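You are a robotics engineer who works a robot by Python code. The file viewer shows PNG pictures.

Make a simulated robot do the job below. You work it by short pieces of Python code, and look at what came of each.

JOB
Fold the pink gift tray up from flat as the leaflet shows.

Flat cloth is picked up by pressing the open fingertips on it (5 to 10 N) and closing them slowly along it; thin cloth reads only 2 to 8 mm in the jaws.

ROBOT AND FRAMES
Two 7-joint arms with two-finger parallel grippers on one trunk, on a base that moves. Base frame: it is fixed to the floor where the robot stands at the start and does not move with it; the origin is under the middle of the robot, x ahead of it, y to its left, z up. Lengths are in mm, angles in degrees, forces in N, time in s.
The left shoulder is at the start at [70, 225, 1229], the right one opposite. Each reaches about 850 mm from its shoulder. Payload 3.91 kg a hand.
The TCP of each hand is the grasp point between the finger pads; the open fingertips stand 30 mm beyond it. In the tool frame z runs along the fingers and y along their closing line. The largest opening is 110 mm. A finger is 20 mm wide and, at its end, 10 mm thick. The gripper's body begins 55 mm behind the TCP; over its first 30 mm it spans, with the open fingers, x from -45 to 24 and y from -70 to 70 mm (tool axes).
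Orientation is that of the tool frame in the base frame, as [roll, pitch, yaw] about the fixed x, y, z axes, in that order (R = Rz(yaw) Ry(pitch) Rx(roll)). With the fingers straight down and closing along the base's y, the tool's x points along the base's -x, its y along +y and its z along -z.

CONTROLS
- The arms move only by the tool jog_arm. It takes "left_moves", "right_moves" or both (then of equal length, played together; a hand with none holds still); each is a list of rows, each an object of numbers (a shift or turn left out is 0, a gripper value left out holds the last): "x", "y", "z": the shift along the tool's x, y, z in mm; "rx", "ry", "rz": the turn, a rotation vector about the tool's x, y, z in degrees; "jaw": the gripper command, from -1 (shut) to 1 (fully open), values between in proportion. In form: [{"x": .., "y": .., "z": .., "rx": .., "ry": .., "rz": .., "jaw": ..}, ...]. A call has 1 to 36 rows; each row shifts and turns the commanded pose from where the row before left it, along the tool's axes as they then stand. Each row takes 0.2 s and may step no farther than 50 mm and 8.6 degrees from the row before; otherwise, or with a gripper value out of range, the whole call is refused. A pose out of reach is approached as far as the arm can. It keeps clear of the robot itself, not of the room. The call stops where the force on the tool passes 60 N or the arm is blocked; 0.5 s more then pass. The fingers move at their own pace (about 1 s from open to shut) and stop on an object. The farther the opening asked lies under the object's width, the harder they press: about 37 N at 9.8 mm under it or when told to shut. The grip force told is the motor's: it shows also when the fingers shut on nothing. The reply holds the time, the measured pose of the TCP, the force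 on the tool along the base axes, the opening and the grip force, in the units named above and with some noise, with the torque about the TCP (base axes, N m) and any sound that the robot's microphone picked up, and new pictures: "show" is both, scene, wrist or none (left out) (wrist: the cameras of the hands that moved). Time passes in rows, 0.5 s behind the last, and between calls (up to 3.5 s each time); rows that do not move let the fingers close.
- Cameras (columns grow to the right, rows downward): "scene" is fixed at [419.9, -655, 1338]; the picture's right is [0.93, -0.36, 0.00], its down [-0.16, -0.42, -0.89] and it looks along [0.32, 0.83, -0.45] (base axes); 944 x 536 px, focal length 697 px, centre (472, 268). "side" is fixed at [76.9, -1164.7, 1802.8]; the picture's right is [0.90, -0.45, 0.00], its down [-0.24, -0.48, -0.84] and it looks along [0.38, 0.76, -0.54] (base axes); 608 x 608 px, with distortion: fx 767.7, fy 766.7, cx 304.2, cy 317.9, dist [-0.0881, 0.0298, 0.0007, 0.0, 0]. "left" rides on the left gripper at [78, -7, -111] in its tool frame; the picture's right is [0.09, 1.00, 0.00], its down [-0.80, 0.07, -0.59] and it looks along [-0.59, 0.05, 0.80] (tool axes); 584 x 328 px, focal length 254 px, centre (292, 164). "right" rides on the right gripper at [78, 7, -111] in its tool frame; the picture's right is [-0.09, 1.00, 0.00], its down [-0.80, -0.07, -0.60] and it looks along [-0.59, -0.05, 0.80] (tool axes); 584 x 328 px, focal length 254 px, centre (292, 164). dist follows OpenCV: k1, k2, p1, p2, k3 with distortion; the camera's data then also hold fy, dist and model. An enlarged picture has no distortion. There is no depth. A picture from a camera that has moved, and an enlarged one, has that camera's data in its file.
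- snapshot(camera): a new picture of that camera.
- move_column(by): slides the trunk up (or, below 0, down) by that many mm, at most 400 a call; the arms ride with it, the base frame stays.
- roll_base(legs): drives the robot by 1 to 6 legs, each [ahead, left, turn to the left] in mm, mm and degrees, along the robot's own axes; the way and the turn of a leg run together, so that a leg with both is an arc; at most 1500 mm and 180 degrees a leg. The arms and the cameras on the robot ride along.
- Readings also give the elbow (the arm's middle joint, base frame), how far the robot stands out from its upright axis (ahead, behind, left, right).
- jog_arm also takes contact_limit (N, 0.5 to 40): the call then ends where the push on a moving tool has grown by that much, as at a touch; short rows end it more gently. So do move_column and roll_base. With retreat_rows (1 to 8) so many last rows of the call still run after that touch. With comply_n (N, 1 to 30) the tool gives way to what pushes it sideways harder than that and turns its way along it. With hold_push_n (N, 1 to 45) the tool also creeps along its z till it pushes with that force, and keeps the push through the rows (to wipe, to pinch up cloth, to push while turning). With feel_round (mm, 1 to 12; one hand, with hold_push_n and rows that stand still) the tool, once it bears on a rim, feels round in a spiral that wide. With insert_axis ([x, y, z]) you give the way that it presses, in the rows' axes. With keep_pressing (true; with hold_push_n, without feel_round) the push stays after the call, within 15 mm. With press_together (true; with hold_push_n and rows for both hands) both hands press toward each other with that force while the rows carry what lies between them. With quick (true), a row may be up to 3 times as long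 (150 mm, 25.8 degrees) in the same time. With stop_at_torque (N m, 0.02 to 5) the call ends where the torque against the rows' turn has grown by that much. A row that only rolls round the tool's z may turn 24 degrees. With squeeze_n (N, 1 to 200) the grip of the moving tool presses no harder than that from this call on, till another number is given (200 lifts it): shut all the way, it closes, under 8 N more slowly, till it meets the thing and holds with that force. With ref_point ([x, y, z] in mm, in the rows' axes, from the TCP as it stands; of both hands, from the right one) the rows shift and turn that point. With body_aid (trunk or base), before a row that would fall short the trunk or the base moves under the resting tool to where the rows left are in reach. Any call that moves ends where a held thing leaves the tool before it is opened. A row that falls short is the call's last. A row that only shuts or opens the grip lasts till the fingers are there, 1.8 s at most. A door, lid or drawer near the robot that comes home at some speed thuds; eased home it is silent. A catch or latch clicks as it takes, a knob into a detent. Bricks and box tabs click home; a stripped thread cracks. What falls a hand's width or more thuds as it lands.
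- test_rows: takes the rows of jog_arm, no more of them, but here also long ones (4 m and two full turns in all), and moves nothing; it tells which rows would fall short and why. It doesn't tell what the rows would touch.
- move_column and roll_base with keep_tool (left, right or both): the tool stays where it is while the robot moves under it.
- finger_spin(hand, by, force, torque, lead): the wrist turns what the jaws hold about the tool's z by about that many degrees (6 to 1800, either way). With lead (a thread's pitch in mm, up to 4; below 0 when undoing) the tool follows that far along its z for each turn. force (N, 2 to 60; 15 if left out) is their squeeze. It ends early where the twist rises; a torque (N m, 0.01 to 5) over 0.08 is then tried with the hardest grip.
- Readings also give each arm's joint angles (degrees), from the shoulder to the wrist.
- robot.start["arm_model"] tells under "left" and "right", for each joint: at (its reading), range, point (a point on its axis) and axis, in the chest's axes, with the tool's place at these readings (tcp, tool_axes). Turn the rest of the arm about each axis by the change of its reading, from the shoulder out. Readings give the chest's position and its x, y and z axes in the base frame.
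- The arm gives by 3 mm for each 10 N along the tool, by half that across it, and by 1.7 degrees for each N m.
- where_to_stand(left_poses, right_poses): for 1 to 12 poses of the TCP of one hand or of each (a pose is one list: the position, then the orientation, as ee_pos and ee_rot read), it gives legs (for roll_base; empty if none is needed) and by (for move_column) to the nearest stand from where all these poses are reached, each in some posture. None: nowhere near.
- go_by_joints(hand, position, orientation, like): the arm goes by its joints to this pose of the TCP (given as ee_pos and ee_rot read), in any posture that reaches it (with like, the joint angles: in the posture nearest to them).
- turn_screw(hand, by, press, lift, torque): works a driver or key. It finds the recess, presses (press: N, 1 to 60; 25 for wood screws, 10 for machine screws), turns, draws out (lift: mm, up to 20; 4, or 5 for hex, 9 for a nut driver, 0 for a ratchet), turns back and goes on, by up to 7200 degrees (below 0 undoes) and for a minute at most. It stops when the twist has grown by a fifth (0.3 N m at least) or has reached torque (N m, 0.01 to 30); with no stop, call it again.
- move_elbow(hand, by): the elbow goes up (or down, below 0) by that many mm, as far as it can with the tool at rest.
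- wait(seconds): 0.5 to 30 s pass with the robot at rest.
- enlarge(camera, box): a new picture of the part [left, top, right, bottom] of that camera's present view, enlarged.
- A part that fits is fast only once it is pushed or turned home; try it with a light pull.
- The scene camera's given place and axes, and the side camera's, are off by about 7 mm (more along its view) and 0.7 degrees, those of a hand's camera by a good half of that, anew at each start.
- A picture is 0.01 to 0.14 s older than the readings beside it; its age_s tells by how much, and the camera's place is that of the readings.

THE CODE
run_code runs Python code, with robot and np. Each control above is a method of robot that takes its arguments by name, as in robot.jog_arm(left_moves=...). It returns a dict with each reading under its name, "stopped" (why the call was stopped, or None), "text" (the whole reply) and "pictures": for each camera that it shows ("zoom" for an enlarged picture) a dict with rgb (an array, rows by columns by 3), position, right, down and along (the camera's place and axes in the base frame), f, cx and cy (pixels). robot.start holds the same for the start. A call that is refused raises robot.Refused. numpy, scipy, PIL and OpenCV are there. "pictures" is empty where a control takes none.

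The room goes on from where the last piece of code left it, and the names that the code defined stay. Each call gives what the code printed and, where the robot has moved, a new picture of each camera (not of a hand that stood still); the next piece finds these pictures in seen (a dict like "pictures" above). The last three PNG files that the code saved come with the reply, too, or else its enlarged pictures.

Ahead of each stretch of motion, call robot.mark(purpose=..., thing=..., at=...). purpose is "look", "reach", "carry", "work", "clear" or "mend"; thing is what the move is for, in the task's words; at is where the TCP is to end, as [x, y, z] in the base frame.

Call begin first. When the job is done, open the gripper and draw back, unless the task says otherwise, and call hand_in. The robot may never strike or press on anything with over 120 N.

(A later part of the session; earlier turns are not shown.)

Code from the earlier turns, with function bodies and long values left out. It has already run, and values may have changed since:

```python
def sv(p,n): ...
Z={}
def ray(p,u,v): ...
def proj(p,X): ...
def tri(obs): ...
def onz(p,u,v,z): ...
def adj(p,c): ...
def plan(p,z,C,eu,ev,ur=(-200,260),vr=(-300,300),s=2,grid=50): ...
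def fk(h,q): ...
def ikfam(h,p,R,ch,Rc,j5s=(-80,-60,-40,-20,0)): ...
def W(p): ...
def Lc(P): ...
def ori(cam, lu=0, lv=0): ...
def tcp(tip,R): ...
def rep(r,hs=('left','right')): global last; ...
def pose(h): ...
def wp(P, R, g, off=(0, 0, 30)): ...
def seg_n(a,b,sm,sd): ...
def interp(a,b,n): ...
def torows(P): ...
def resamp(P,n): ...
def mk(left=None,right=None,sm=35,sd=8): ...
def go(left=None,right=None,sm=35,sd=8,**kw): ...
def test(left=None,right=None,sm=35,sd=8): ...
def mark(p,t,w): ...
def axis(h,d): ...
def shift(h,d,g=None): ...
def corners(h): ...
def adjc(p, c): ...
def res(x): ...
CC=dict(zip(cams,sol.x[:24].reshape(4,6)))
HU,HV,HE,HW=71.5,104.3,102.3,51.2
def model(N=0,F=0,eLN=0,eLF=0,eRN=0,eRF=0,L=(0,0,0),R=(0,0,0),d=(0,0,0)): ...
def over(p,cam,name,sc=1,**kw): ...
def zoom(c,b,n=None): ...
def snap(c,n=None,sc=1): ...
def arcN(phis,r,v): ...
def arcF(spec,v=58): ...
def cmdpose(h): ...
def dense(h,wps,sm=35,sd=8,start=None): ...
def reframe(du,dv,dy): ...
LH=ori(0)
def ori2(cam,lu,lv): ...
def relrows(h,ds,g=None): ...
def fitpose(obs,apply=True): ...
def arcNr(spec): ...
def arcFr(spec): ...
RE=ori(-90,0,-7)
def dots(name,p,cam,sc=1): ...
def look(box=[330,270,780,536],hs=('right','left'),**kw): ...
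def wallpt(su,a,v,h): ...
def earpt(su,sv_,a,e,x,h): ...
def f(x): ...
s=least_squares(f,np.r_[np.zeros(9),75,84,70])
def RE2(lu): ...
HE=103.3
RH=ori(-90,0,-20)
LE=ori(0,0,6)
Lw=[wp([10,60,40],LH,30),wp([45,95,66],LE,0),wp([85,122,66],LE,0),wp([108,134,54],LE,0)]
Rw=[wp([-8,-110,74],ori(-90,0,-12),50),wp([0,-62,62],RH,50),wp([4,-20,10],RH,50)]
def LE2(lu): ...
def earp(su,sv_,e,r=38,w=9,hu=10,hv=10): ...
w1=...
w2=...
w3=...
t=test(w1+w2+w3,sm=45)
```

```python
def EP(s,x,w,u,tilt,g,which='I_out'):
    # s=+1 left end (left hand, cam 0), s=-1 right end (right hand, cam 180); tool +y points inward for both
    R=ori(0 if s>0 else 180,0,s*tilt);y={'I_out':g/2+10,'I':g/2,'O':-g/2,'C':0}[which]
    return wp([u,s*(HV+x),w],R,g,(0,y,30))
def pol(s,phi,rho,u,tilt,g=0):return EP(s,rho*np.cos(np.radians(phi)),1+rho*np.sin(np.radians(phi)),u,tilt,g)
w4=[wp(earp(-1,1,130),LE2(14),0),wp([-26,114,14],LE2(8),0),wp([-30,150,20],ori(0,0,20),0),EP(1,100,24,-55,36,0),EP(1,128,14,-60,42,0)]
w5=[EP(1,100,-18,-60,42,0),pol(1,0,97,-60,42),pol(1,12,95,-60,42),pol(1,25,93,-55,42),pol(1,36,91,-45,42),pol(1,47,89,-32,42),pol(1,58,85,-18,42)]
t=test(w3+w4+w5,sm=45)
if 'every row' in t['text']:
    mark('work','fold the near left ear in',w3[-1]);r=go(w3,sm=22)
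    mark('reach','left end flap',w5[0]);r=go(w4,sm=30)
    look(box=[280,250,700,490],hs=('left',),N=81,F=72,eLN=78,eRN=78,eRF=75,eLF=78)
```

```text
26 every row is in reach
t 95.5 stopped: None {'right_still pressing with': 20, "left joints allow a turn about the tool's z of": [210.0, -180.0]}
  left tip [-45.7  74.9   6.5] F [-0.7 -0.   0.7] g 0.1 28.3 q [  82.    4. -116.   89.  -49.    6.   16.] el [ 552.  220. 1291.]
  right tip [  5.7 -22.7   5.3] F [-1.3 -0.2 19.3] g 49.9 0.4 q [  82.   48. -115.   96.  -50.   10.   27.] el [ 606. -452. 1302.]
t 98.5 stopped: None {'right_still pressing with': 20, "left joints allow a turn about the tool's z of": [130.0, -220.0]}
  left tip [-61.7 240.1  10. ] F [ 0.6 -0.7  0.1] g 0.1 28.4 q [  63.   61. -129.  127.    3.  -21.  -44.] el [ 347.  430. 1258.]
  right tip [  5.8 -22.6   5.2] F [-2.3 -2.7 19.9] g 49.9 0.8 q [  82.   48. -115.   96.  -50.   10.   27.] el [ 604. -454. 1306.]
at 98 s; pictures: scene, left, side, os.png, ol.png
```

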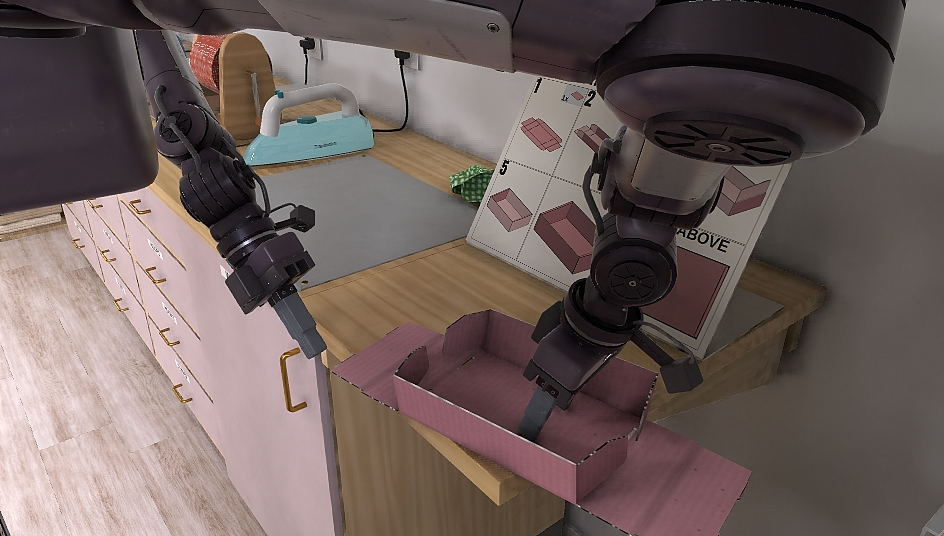

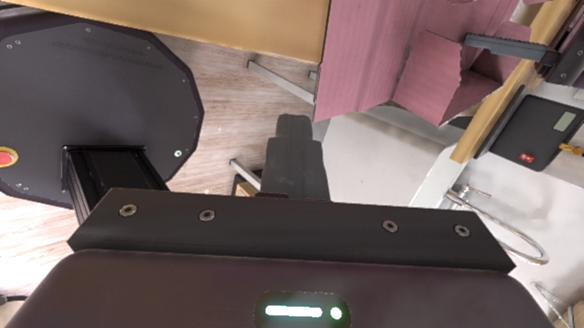

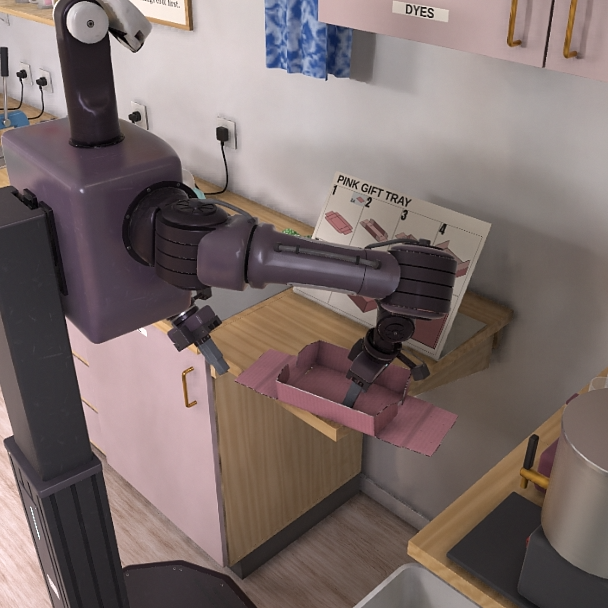

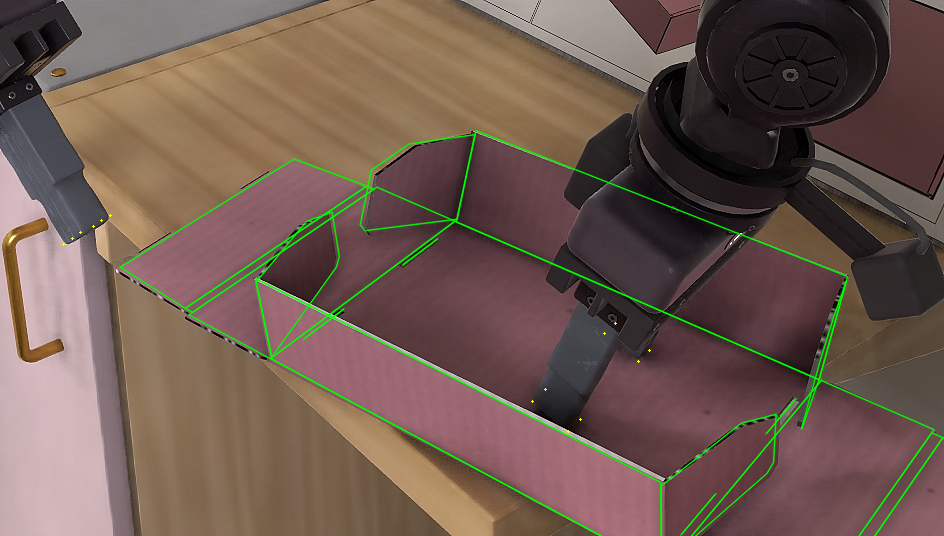

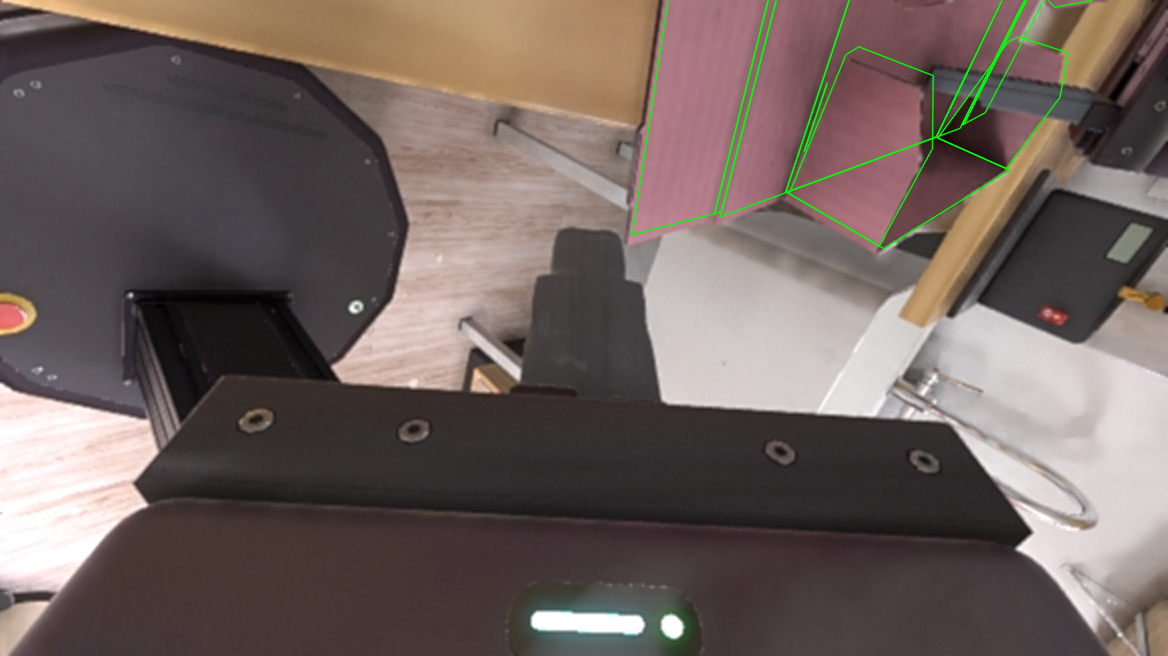

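```python
w5[0]=EP(1,103,-15,-60,42,0)
mark('work','raise the left end wall',w5[-1]);r=go(w5,sm=14)
look(box=[280,230,700,470],hs=('left',),N=81,F=72,eLN=78,eRN=78,eRF=75,eLF=78,L=(52,6,6))
```

```text
t 101.9 stopped: None {'right_still pressing with': 20, "left joints allow a turn about the tool's z of": [160.0, -210.0]}
  left tip [-16.2 155.4  66.6] F [-0.7  1.3 -1.1] g 0.1 28.5 q [  69.   51. -113.  125.  -17.  -24.  -24.] el [ 403.  406. 1262.]
  right tip [  6.3 -20.7   4.8] F [-1.8 -2.9 21.7] g 49.9 1.1 q [  82.   48. -115.   96.  -50.   10.   27.] el [ 604. -454. 1306.]
at 102 s; pictures: scene, left, side, os.png, ol.png
```

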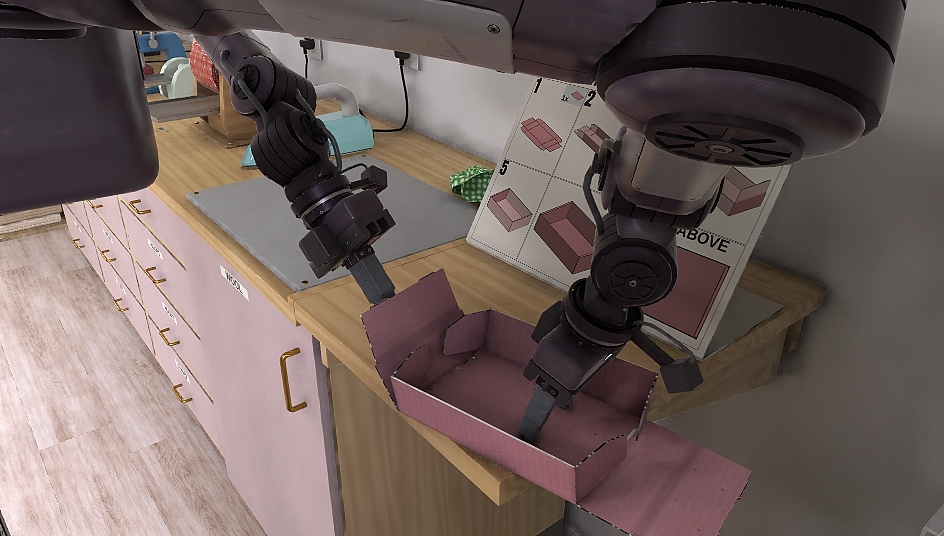

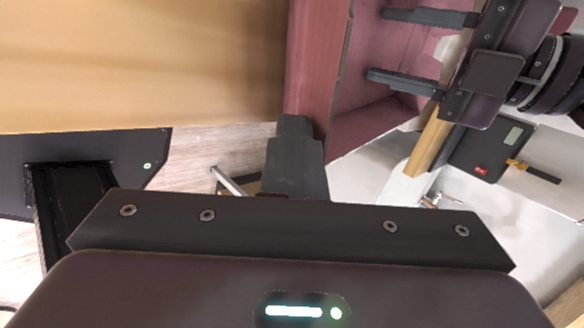

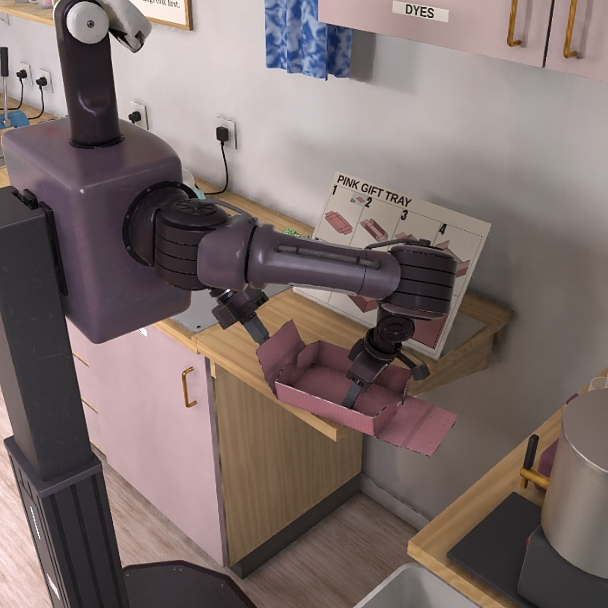

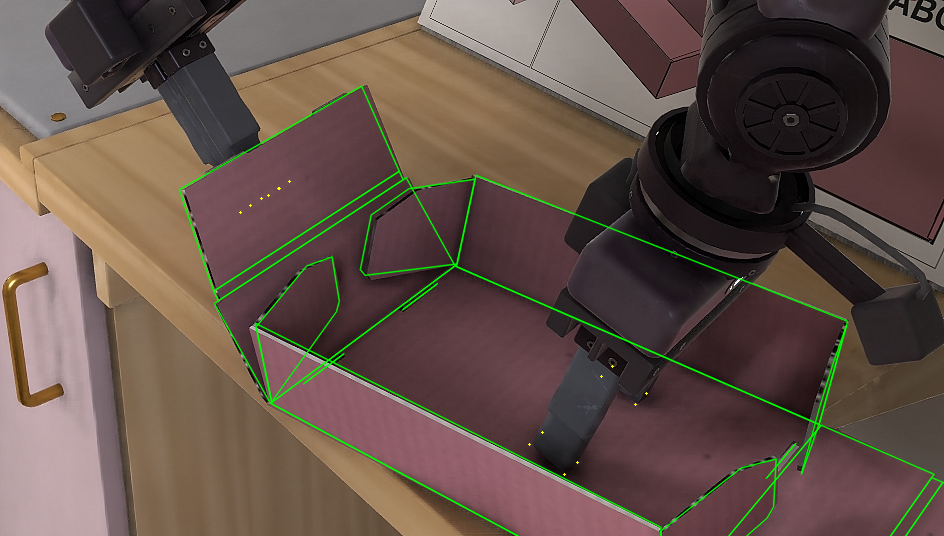

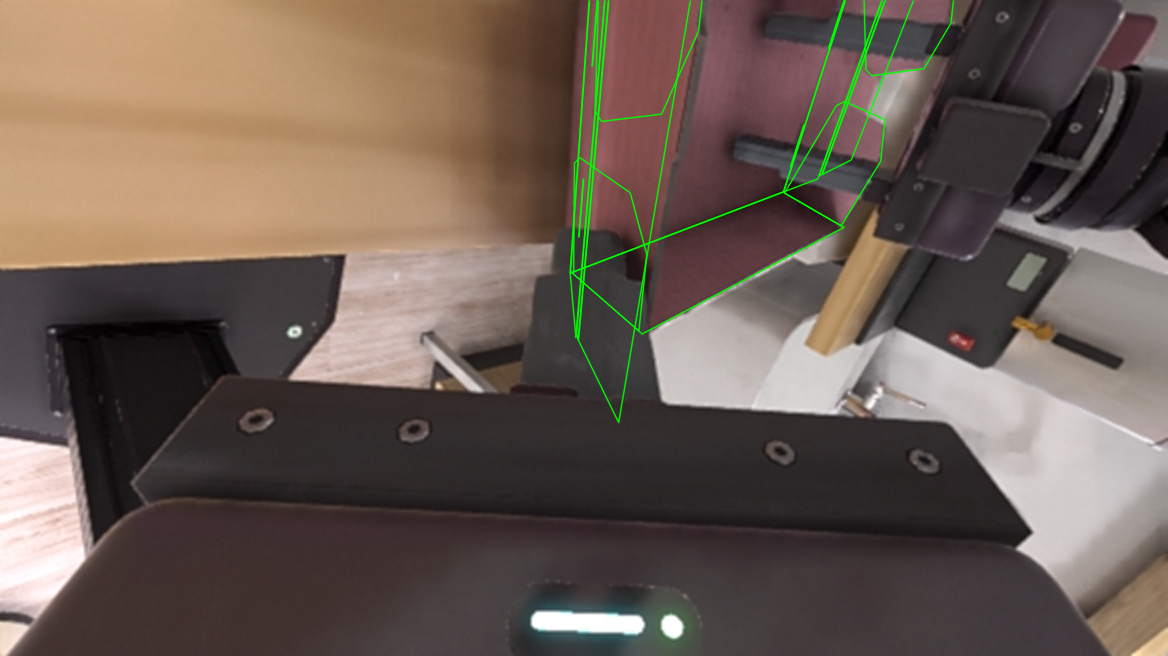

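```python
w6=[pol(1,69,79,-8,38),pol(1,79,74,-2,34),pol(1,88,70,0,30),pol(1,94,70,0,28)]
mark('work','raise the left end wall',w6[-1]);r=go(w6,sm=16)
look(box=[320,230,680,440],hs=('left','right'),N=81,F=72,eLN=88,eRN=78,eRF=75,eLF=88,L=(86,15,15))
```

```text
t 103.5 stopped: None {'right_still pressing with': 20, "left joints allow a turn about the tool's z of": [200.0, -200.0]}
  left tip [ -1.9 108.3  66.9] F [ 0.6  0.1 -0.4] g 0.1 28.7 q [  77.   30. -106.  115.  -44.  -23.    2.] el [ 490.  336. 1276.]
  right tip [  6.4 -20.5   5. ] F [-1.2 -1.2 19.5] g 49.9 0.7 q [  82.   48. -115.   96.  -50.    9.   27.] el [ 604. -454. 1304.]
at 104 s; pictures: scene, left, side, os.png, ol.png, or.png
```

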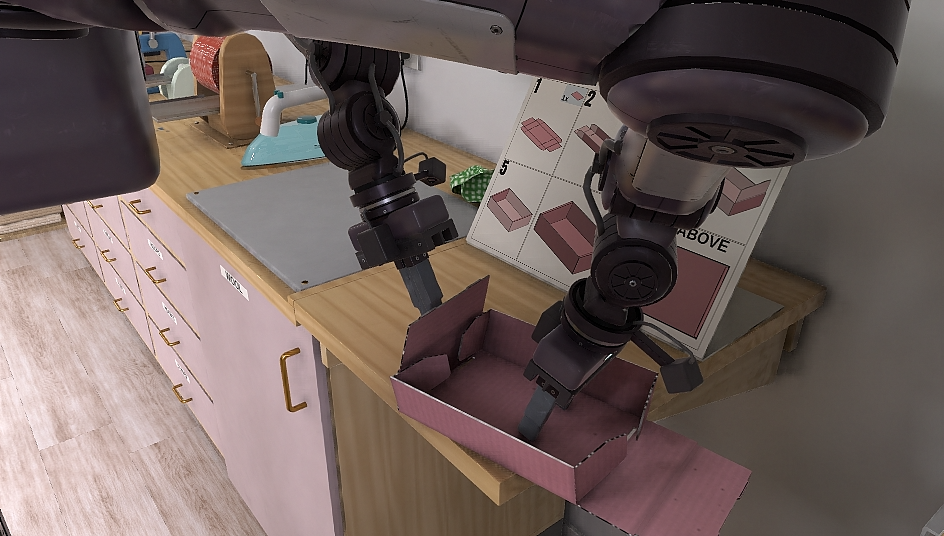

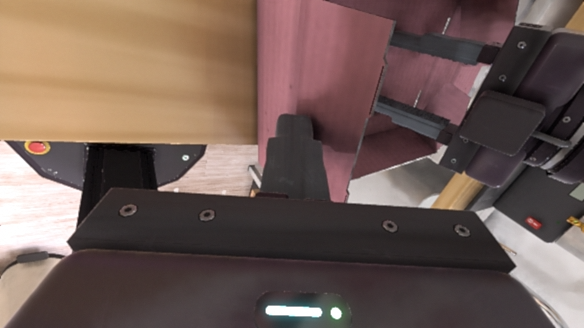

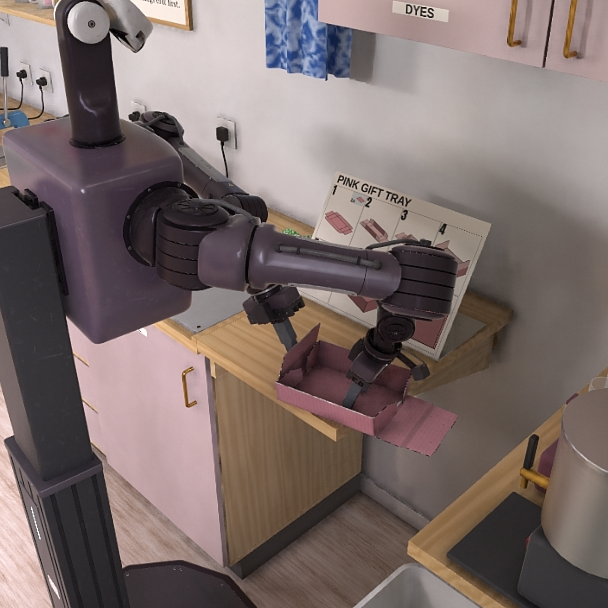

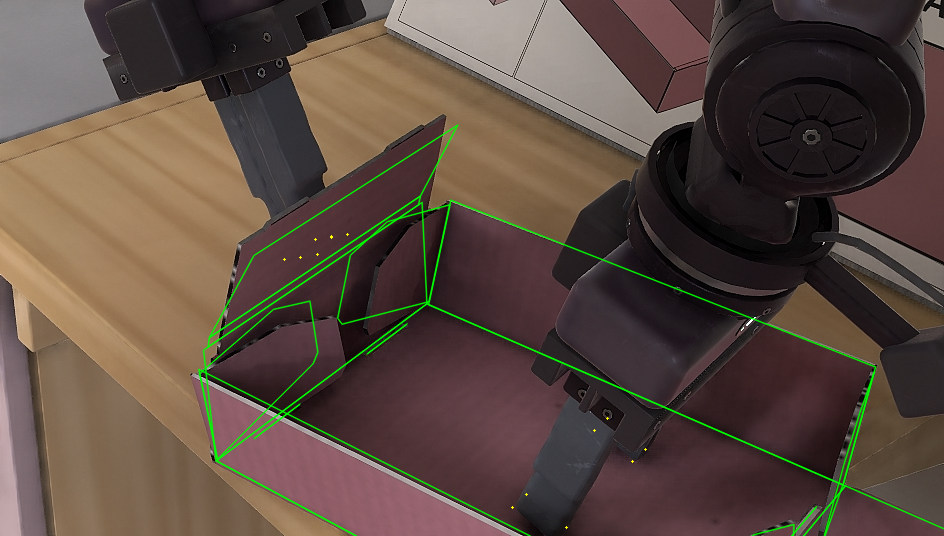

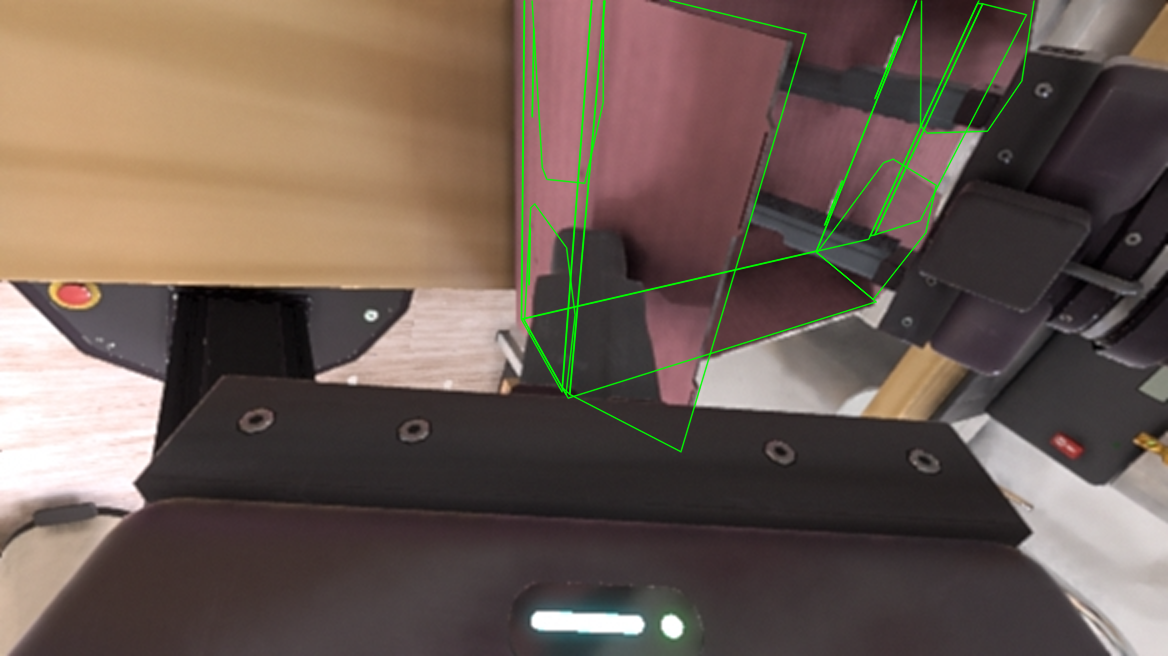

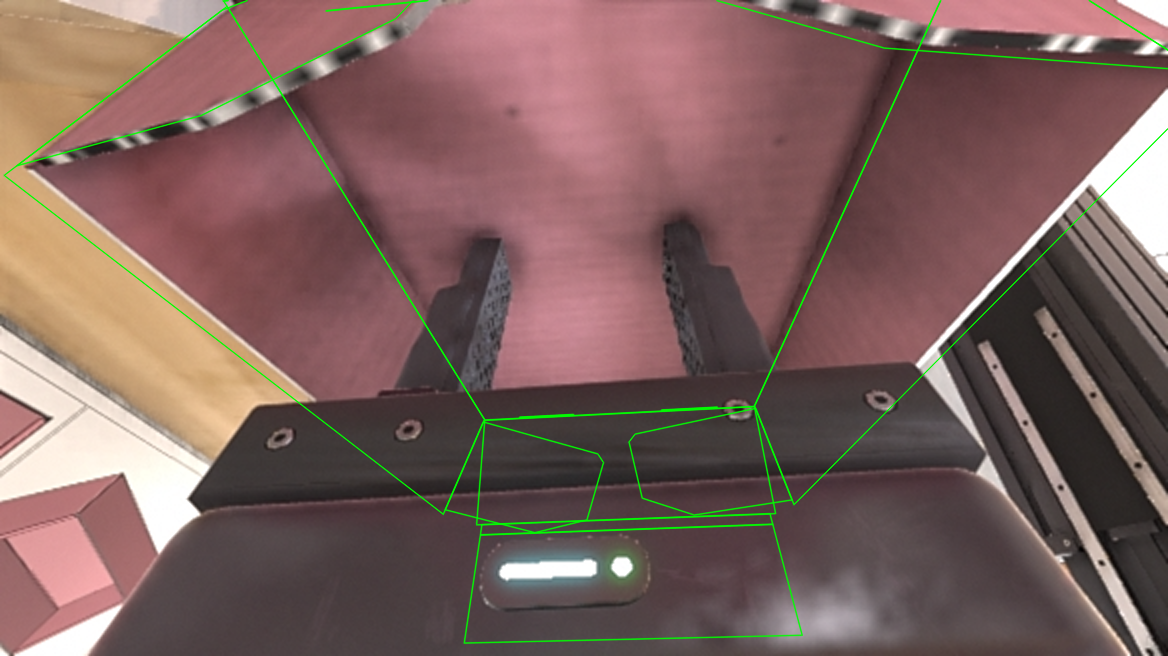

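```python
p=zoom('scene',[370,265,530,420],'g1');over(p,'scene','o1',N=79,F=73,eLN=104,eRN=78,eRF=75,eLF=104,L=(92,7,7));p=zoom('side',[255,305,365,415],'g2');over(p,'side','o2',N=79,F=73,eLN=104,eRN=78,eRF=75,eLF=104,L=(92,7,7));sv(Z['g1'],'g1.png');import os;os.remove('g2.png')
```

```text
at 104 s; pictures: o1.png, o2.png, g1.png
```

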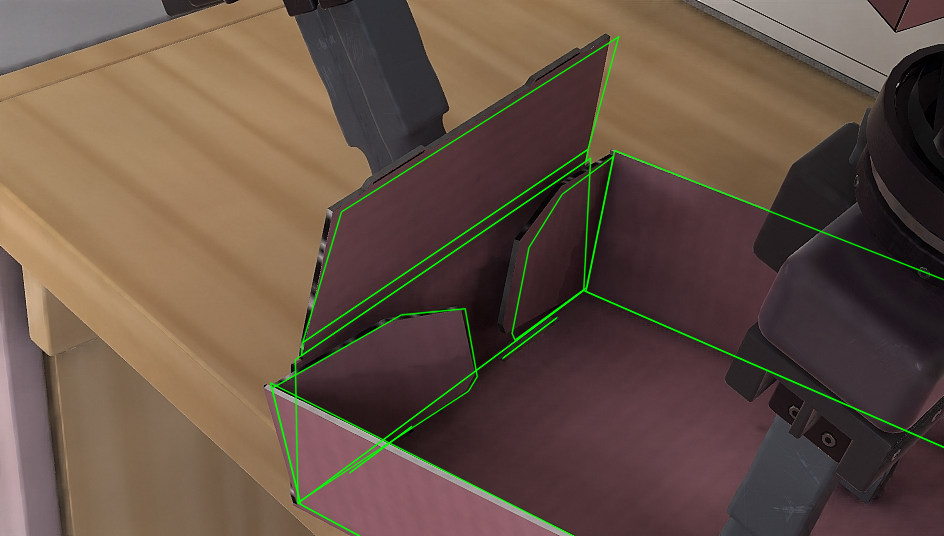

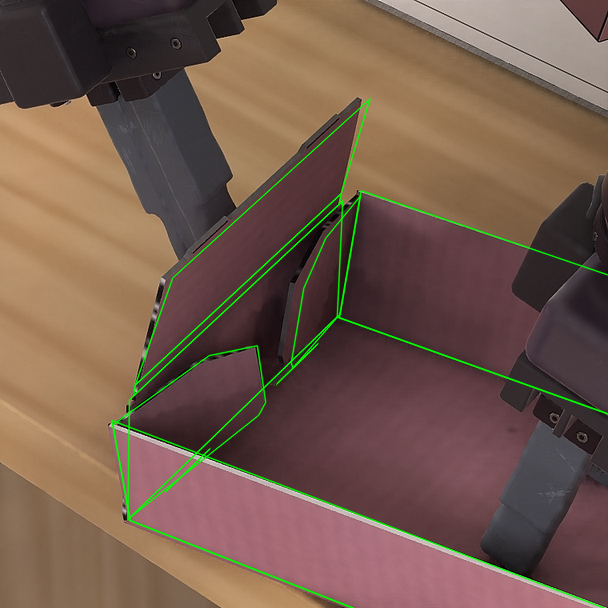

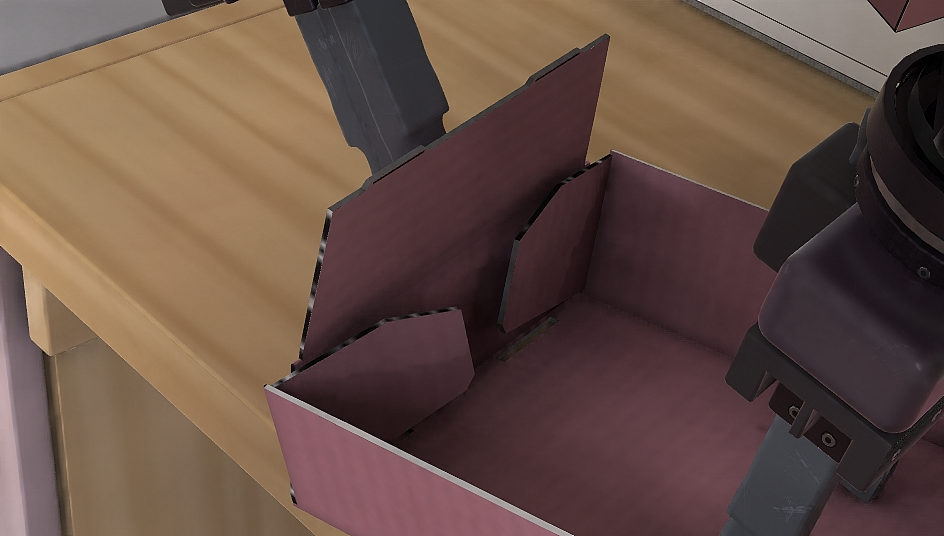

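```python
HV=104.8;reframe(0,0.4,0)
w7=[EP(1,-8,83,0,27,16),EP(1,-13,93,0,26,32),EP(1,-19,93,0,25,44),EP(1,-24,90,0,23,44),EP(1,-29,86,0,21,44),EP(1,-33,81,0,19,44),EP(1,-37,75,0,17,44),EP(1,-39,69,0,16,44)]
t=test(w7)
mark('work','roll the left inner wall over the ears',w7[-1]);r=go(w7,sm=14)
look(box=[340,240,600,420],hs=('left',),N=81,F=76,eLN=105,eRN=78,eRF=75,eLF=100,L=(92,35,35))
```

```text
8 every row is in reach
t 105.5 stopped: None {'right_still pressing with': 20, "left joints allow a turn about the tool's z of": [210.0, -170.0]}
  left tip [-0.4 94.2 58.9] F [1.4 0.1 1.8] g 44.3 0.3 q [  80.   17. -104.  105.  -60.  -18.   13.] el [ 527.  276. 1287.]
  right tip [  6.4 -21.    4.9] F [-1.  -0.5 21.3] g 49.9 0.0 q [  82.   48. -115.   96.  -50.   10.   27.] el [ 604. -454. 1304.]
at 105 s; pictures: scene, left, side, os.png, ol.png
```

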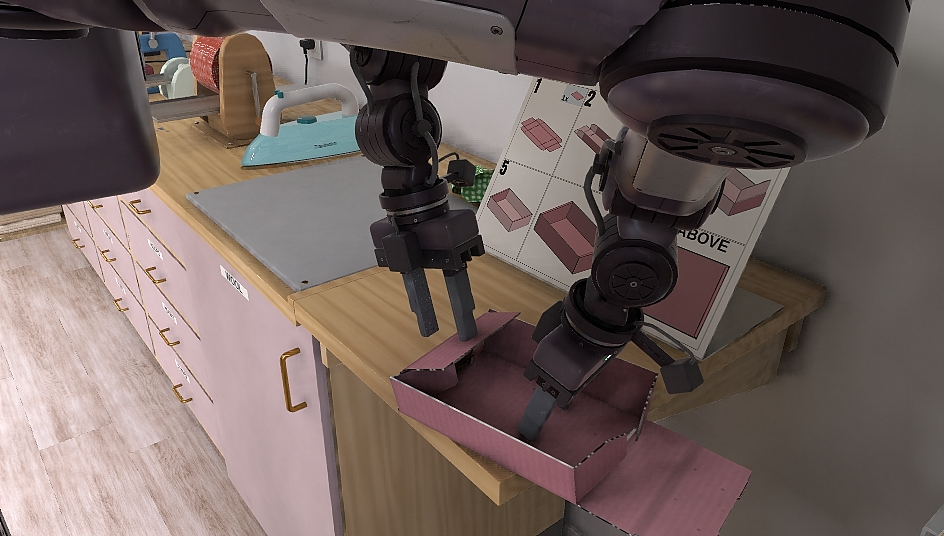

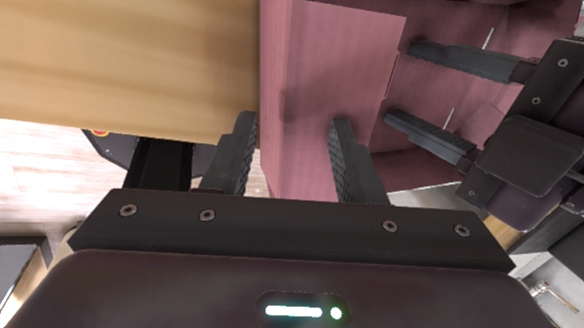

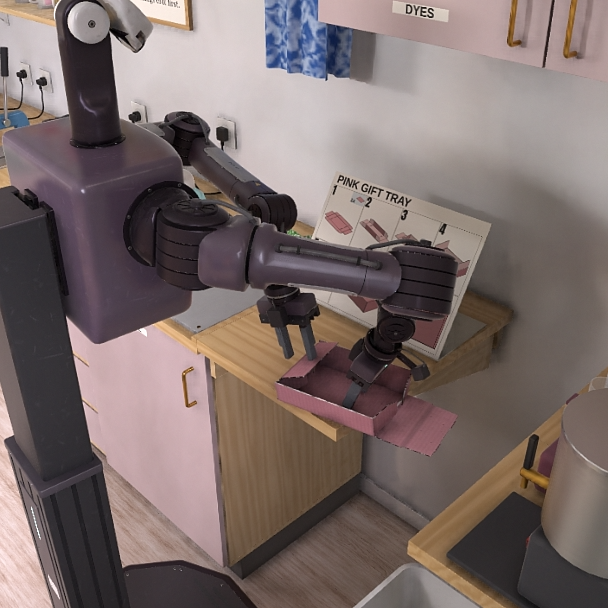

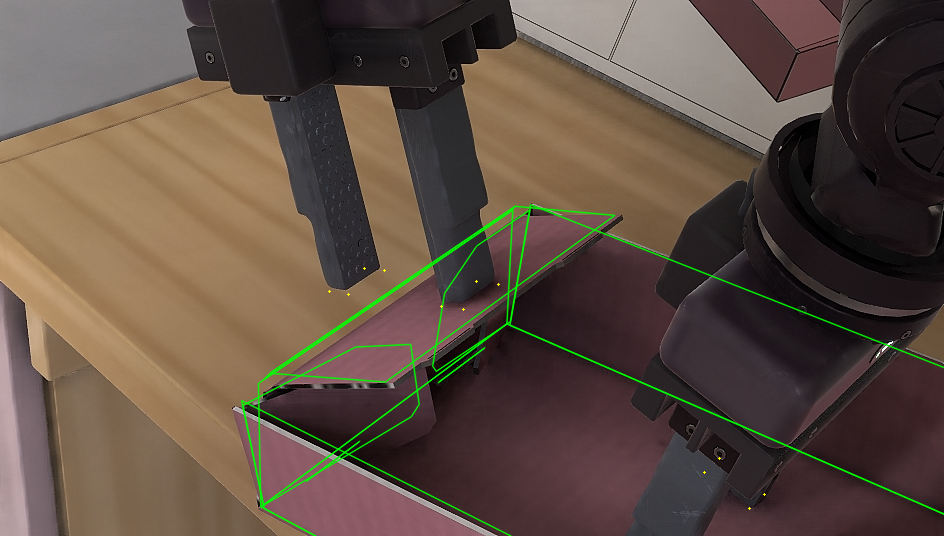

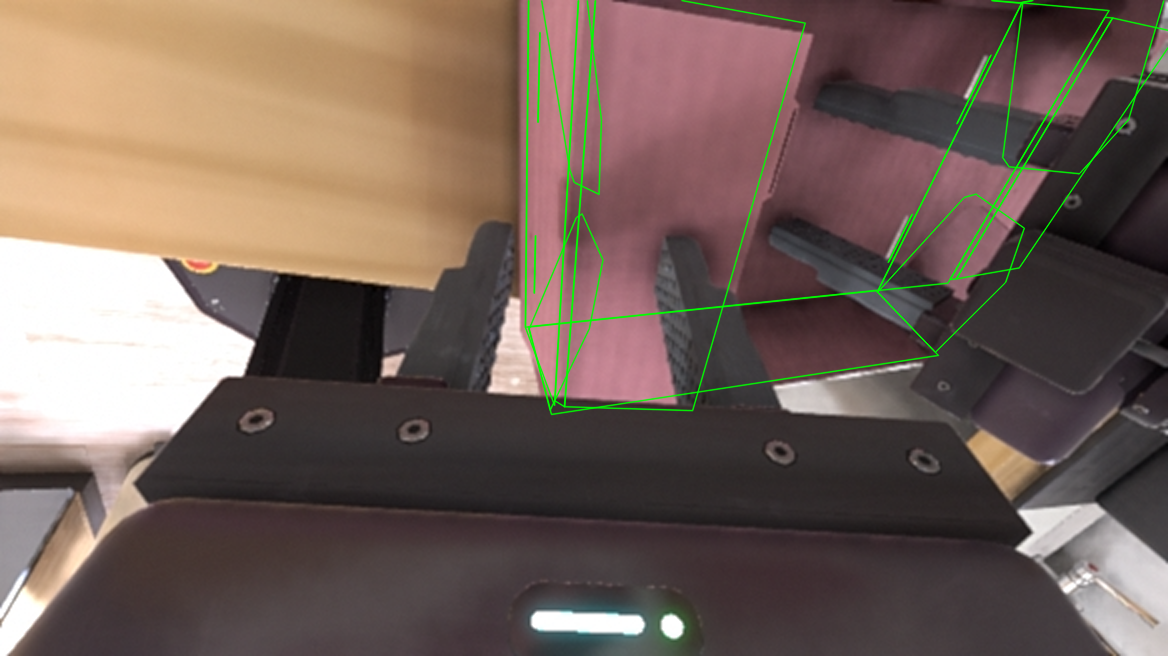

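```python
w8=[EP(1,-35,67,0,15,44),EP(1,-31,63,0,14,44),EP(1,-30,57,0,13,44),EP(1,-30,51,0,12,44)]
r=go(w8,sm=7)
look(box=[340,240,600,420],hs=('left',),N=81,F=78,eLN=95,eRN=78,eRF=75,eLF=95,L=(85,55,55));zoom('side',[255,305,365,415],'g2');print(Lc(corners('left'))[::2]-[0,HV,0])
```

```text
t 106.5 stopped: None {'right_still pressing with': 20, "left joints allow a turn about the tool's z of": [210.0, -170.0]}
  left tip [ -0.3 107.6  48.1] F [ 0.2 -0.7  5.5] g 44.7 1.3 q [  80.   15. -105.  103.  -62.  -17.   14.] el [ 535.  268. 1287.]
  right tip [  6.5 -21.    4.9] F [-0.2  0.1 21. ] g 49.9 0.4 q [  82.   48. -115.   96.  -50.   10.   27.] el [ 604. -454. 1304.]
[[-10.4  34.4  41.2]
 [-10.4  24.6  43.4]
 [-10.2 -19.1  52.9]
 [-10.2 -28.8  55. ]]
at 107 s; pictures: scene, left, side, os.png, ol.png, g2.png
```

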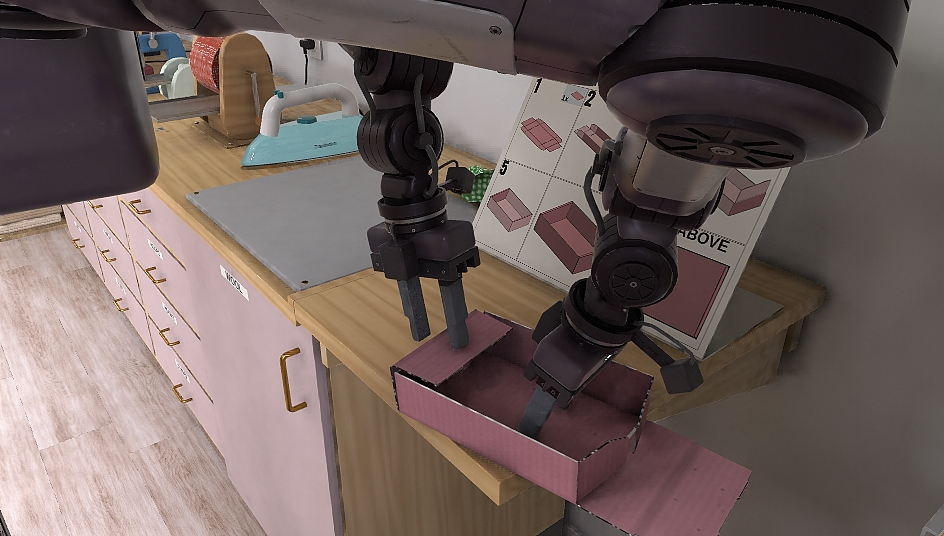

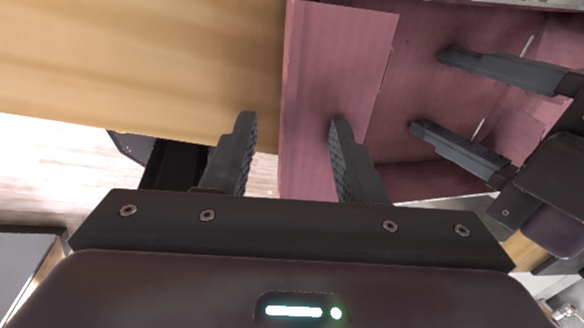

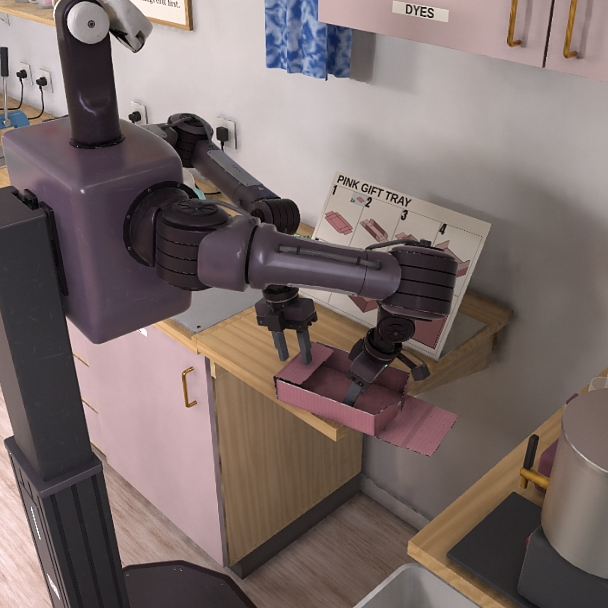

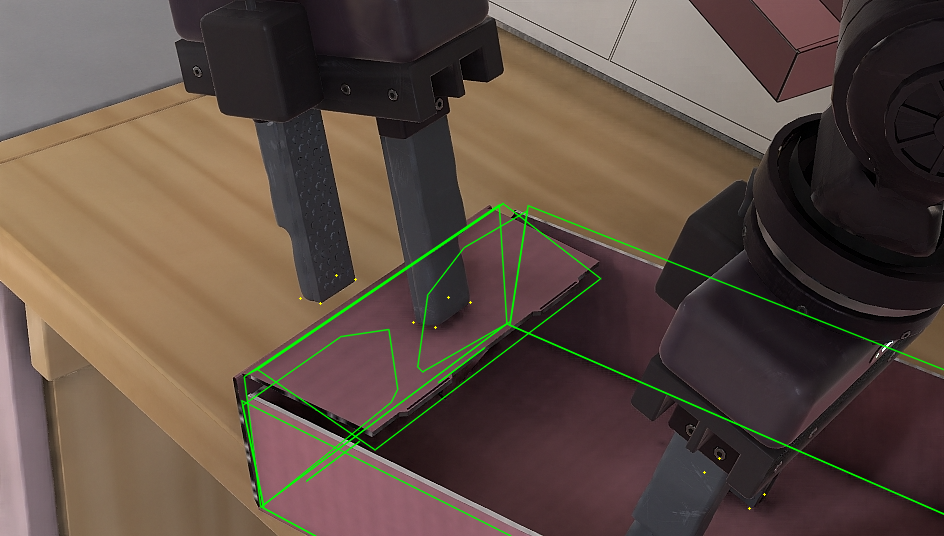

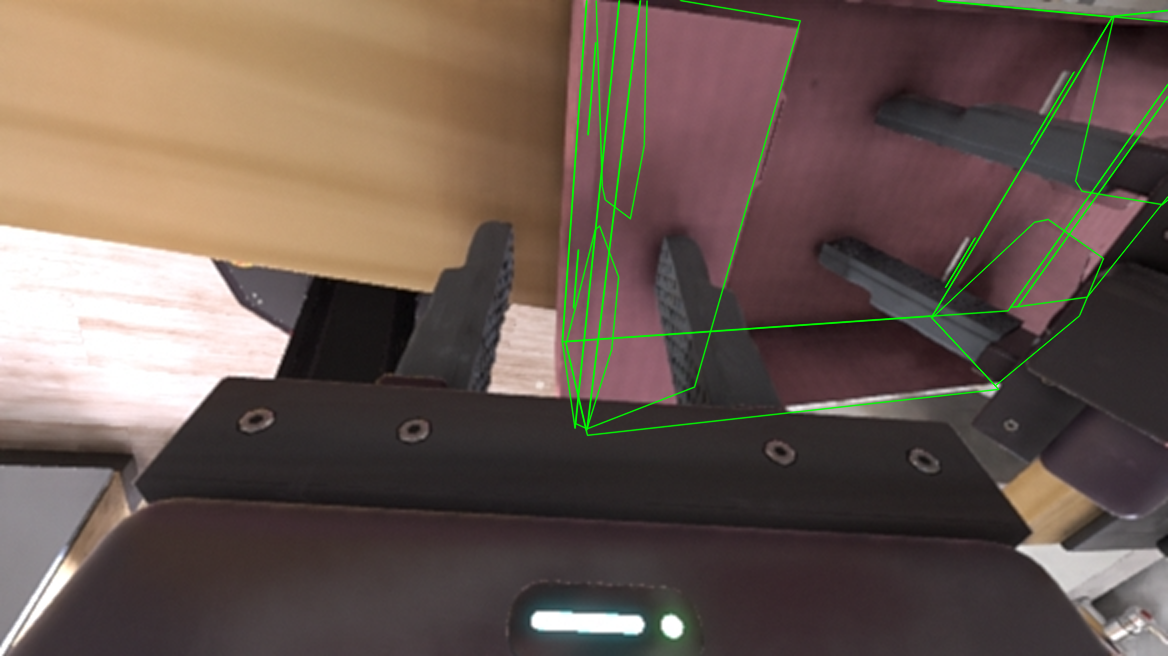

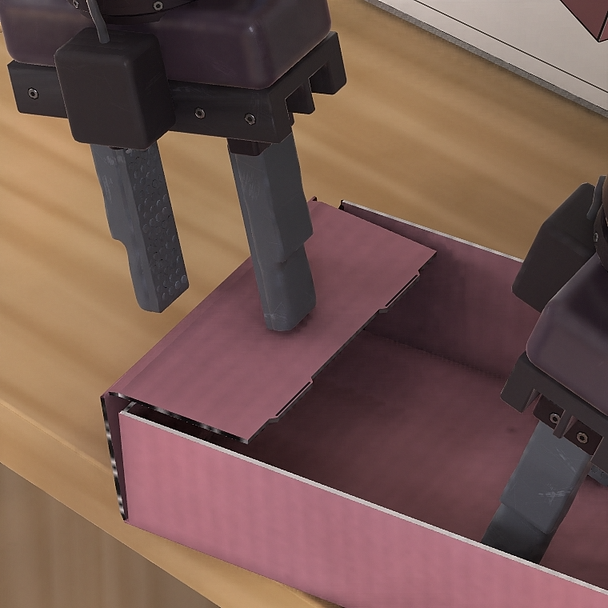

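```python
w9=[EP(1,-25,49,0,10,42,'I'),EP(1,-27,42,0,8,40,'I'),EP(1,-27,34,0,5,36,'I')]
r=go(w9,sm=7,contact_limit=10)
look(box=[340,240,600,420],hs=('left',),N=86,F=86,eLN=95,eRN=78,eRF=75,eLF=95,L=(83,65,65));zoom('side',[255,305,365,415],'g2');print(Lc(corners('left'))[::2]-[0,HV,0])
```

```text
t 108.4 stopped: None {'right_still pressing with': 20, "left joints allow a turn about the tool's z of": [210.0, -160.0]}
  left tip [ 0.6 94.7 31.6] F [-1.  -0.8  1.3] g 36.0 0.6 q [  79.    6. -106.   92.  -69.  -12.   15.] el [ 548.  220. 1279.]
  right tip [  6.5 -21.    4.9] F [-0.1  0.4 20.1] g 49.9 0.5 q [  82.   48. -115.   96.  -50.   10.   27.] el [ 604. -454. 1304.]
[[ -9.4  17.8  29.3]
 [ -9.4   7.8  30.1]
 [ -9.3 -28.1  33. ]
 [ -9.3 -38.   33.8]]
at 108 s; pictures: scene, left, side, os.png, ol.png, g2.png
```

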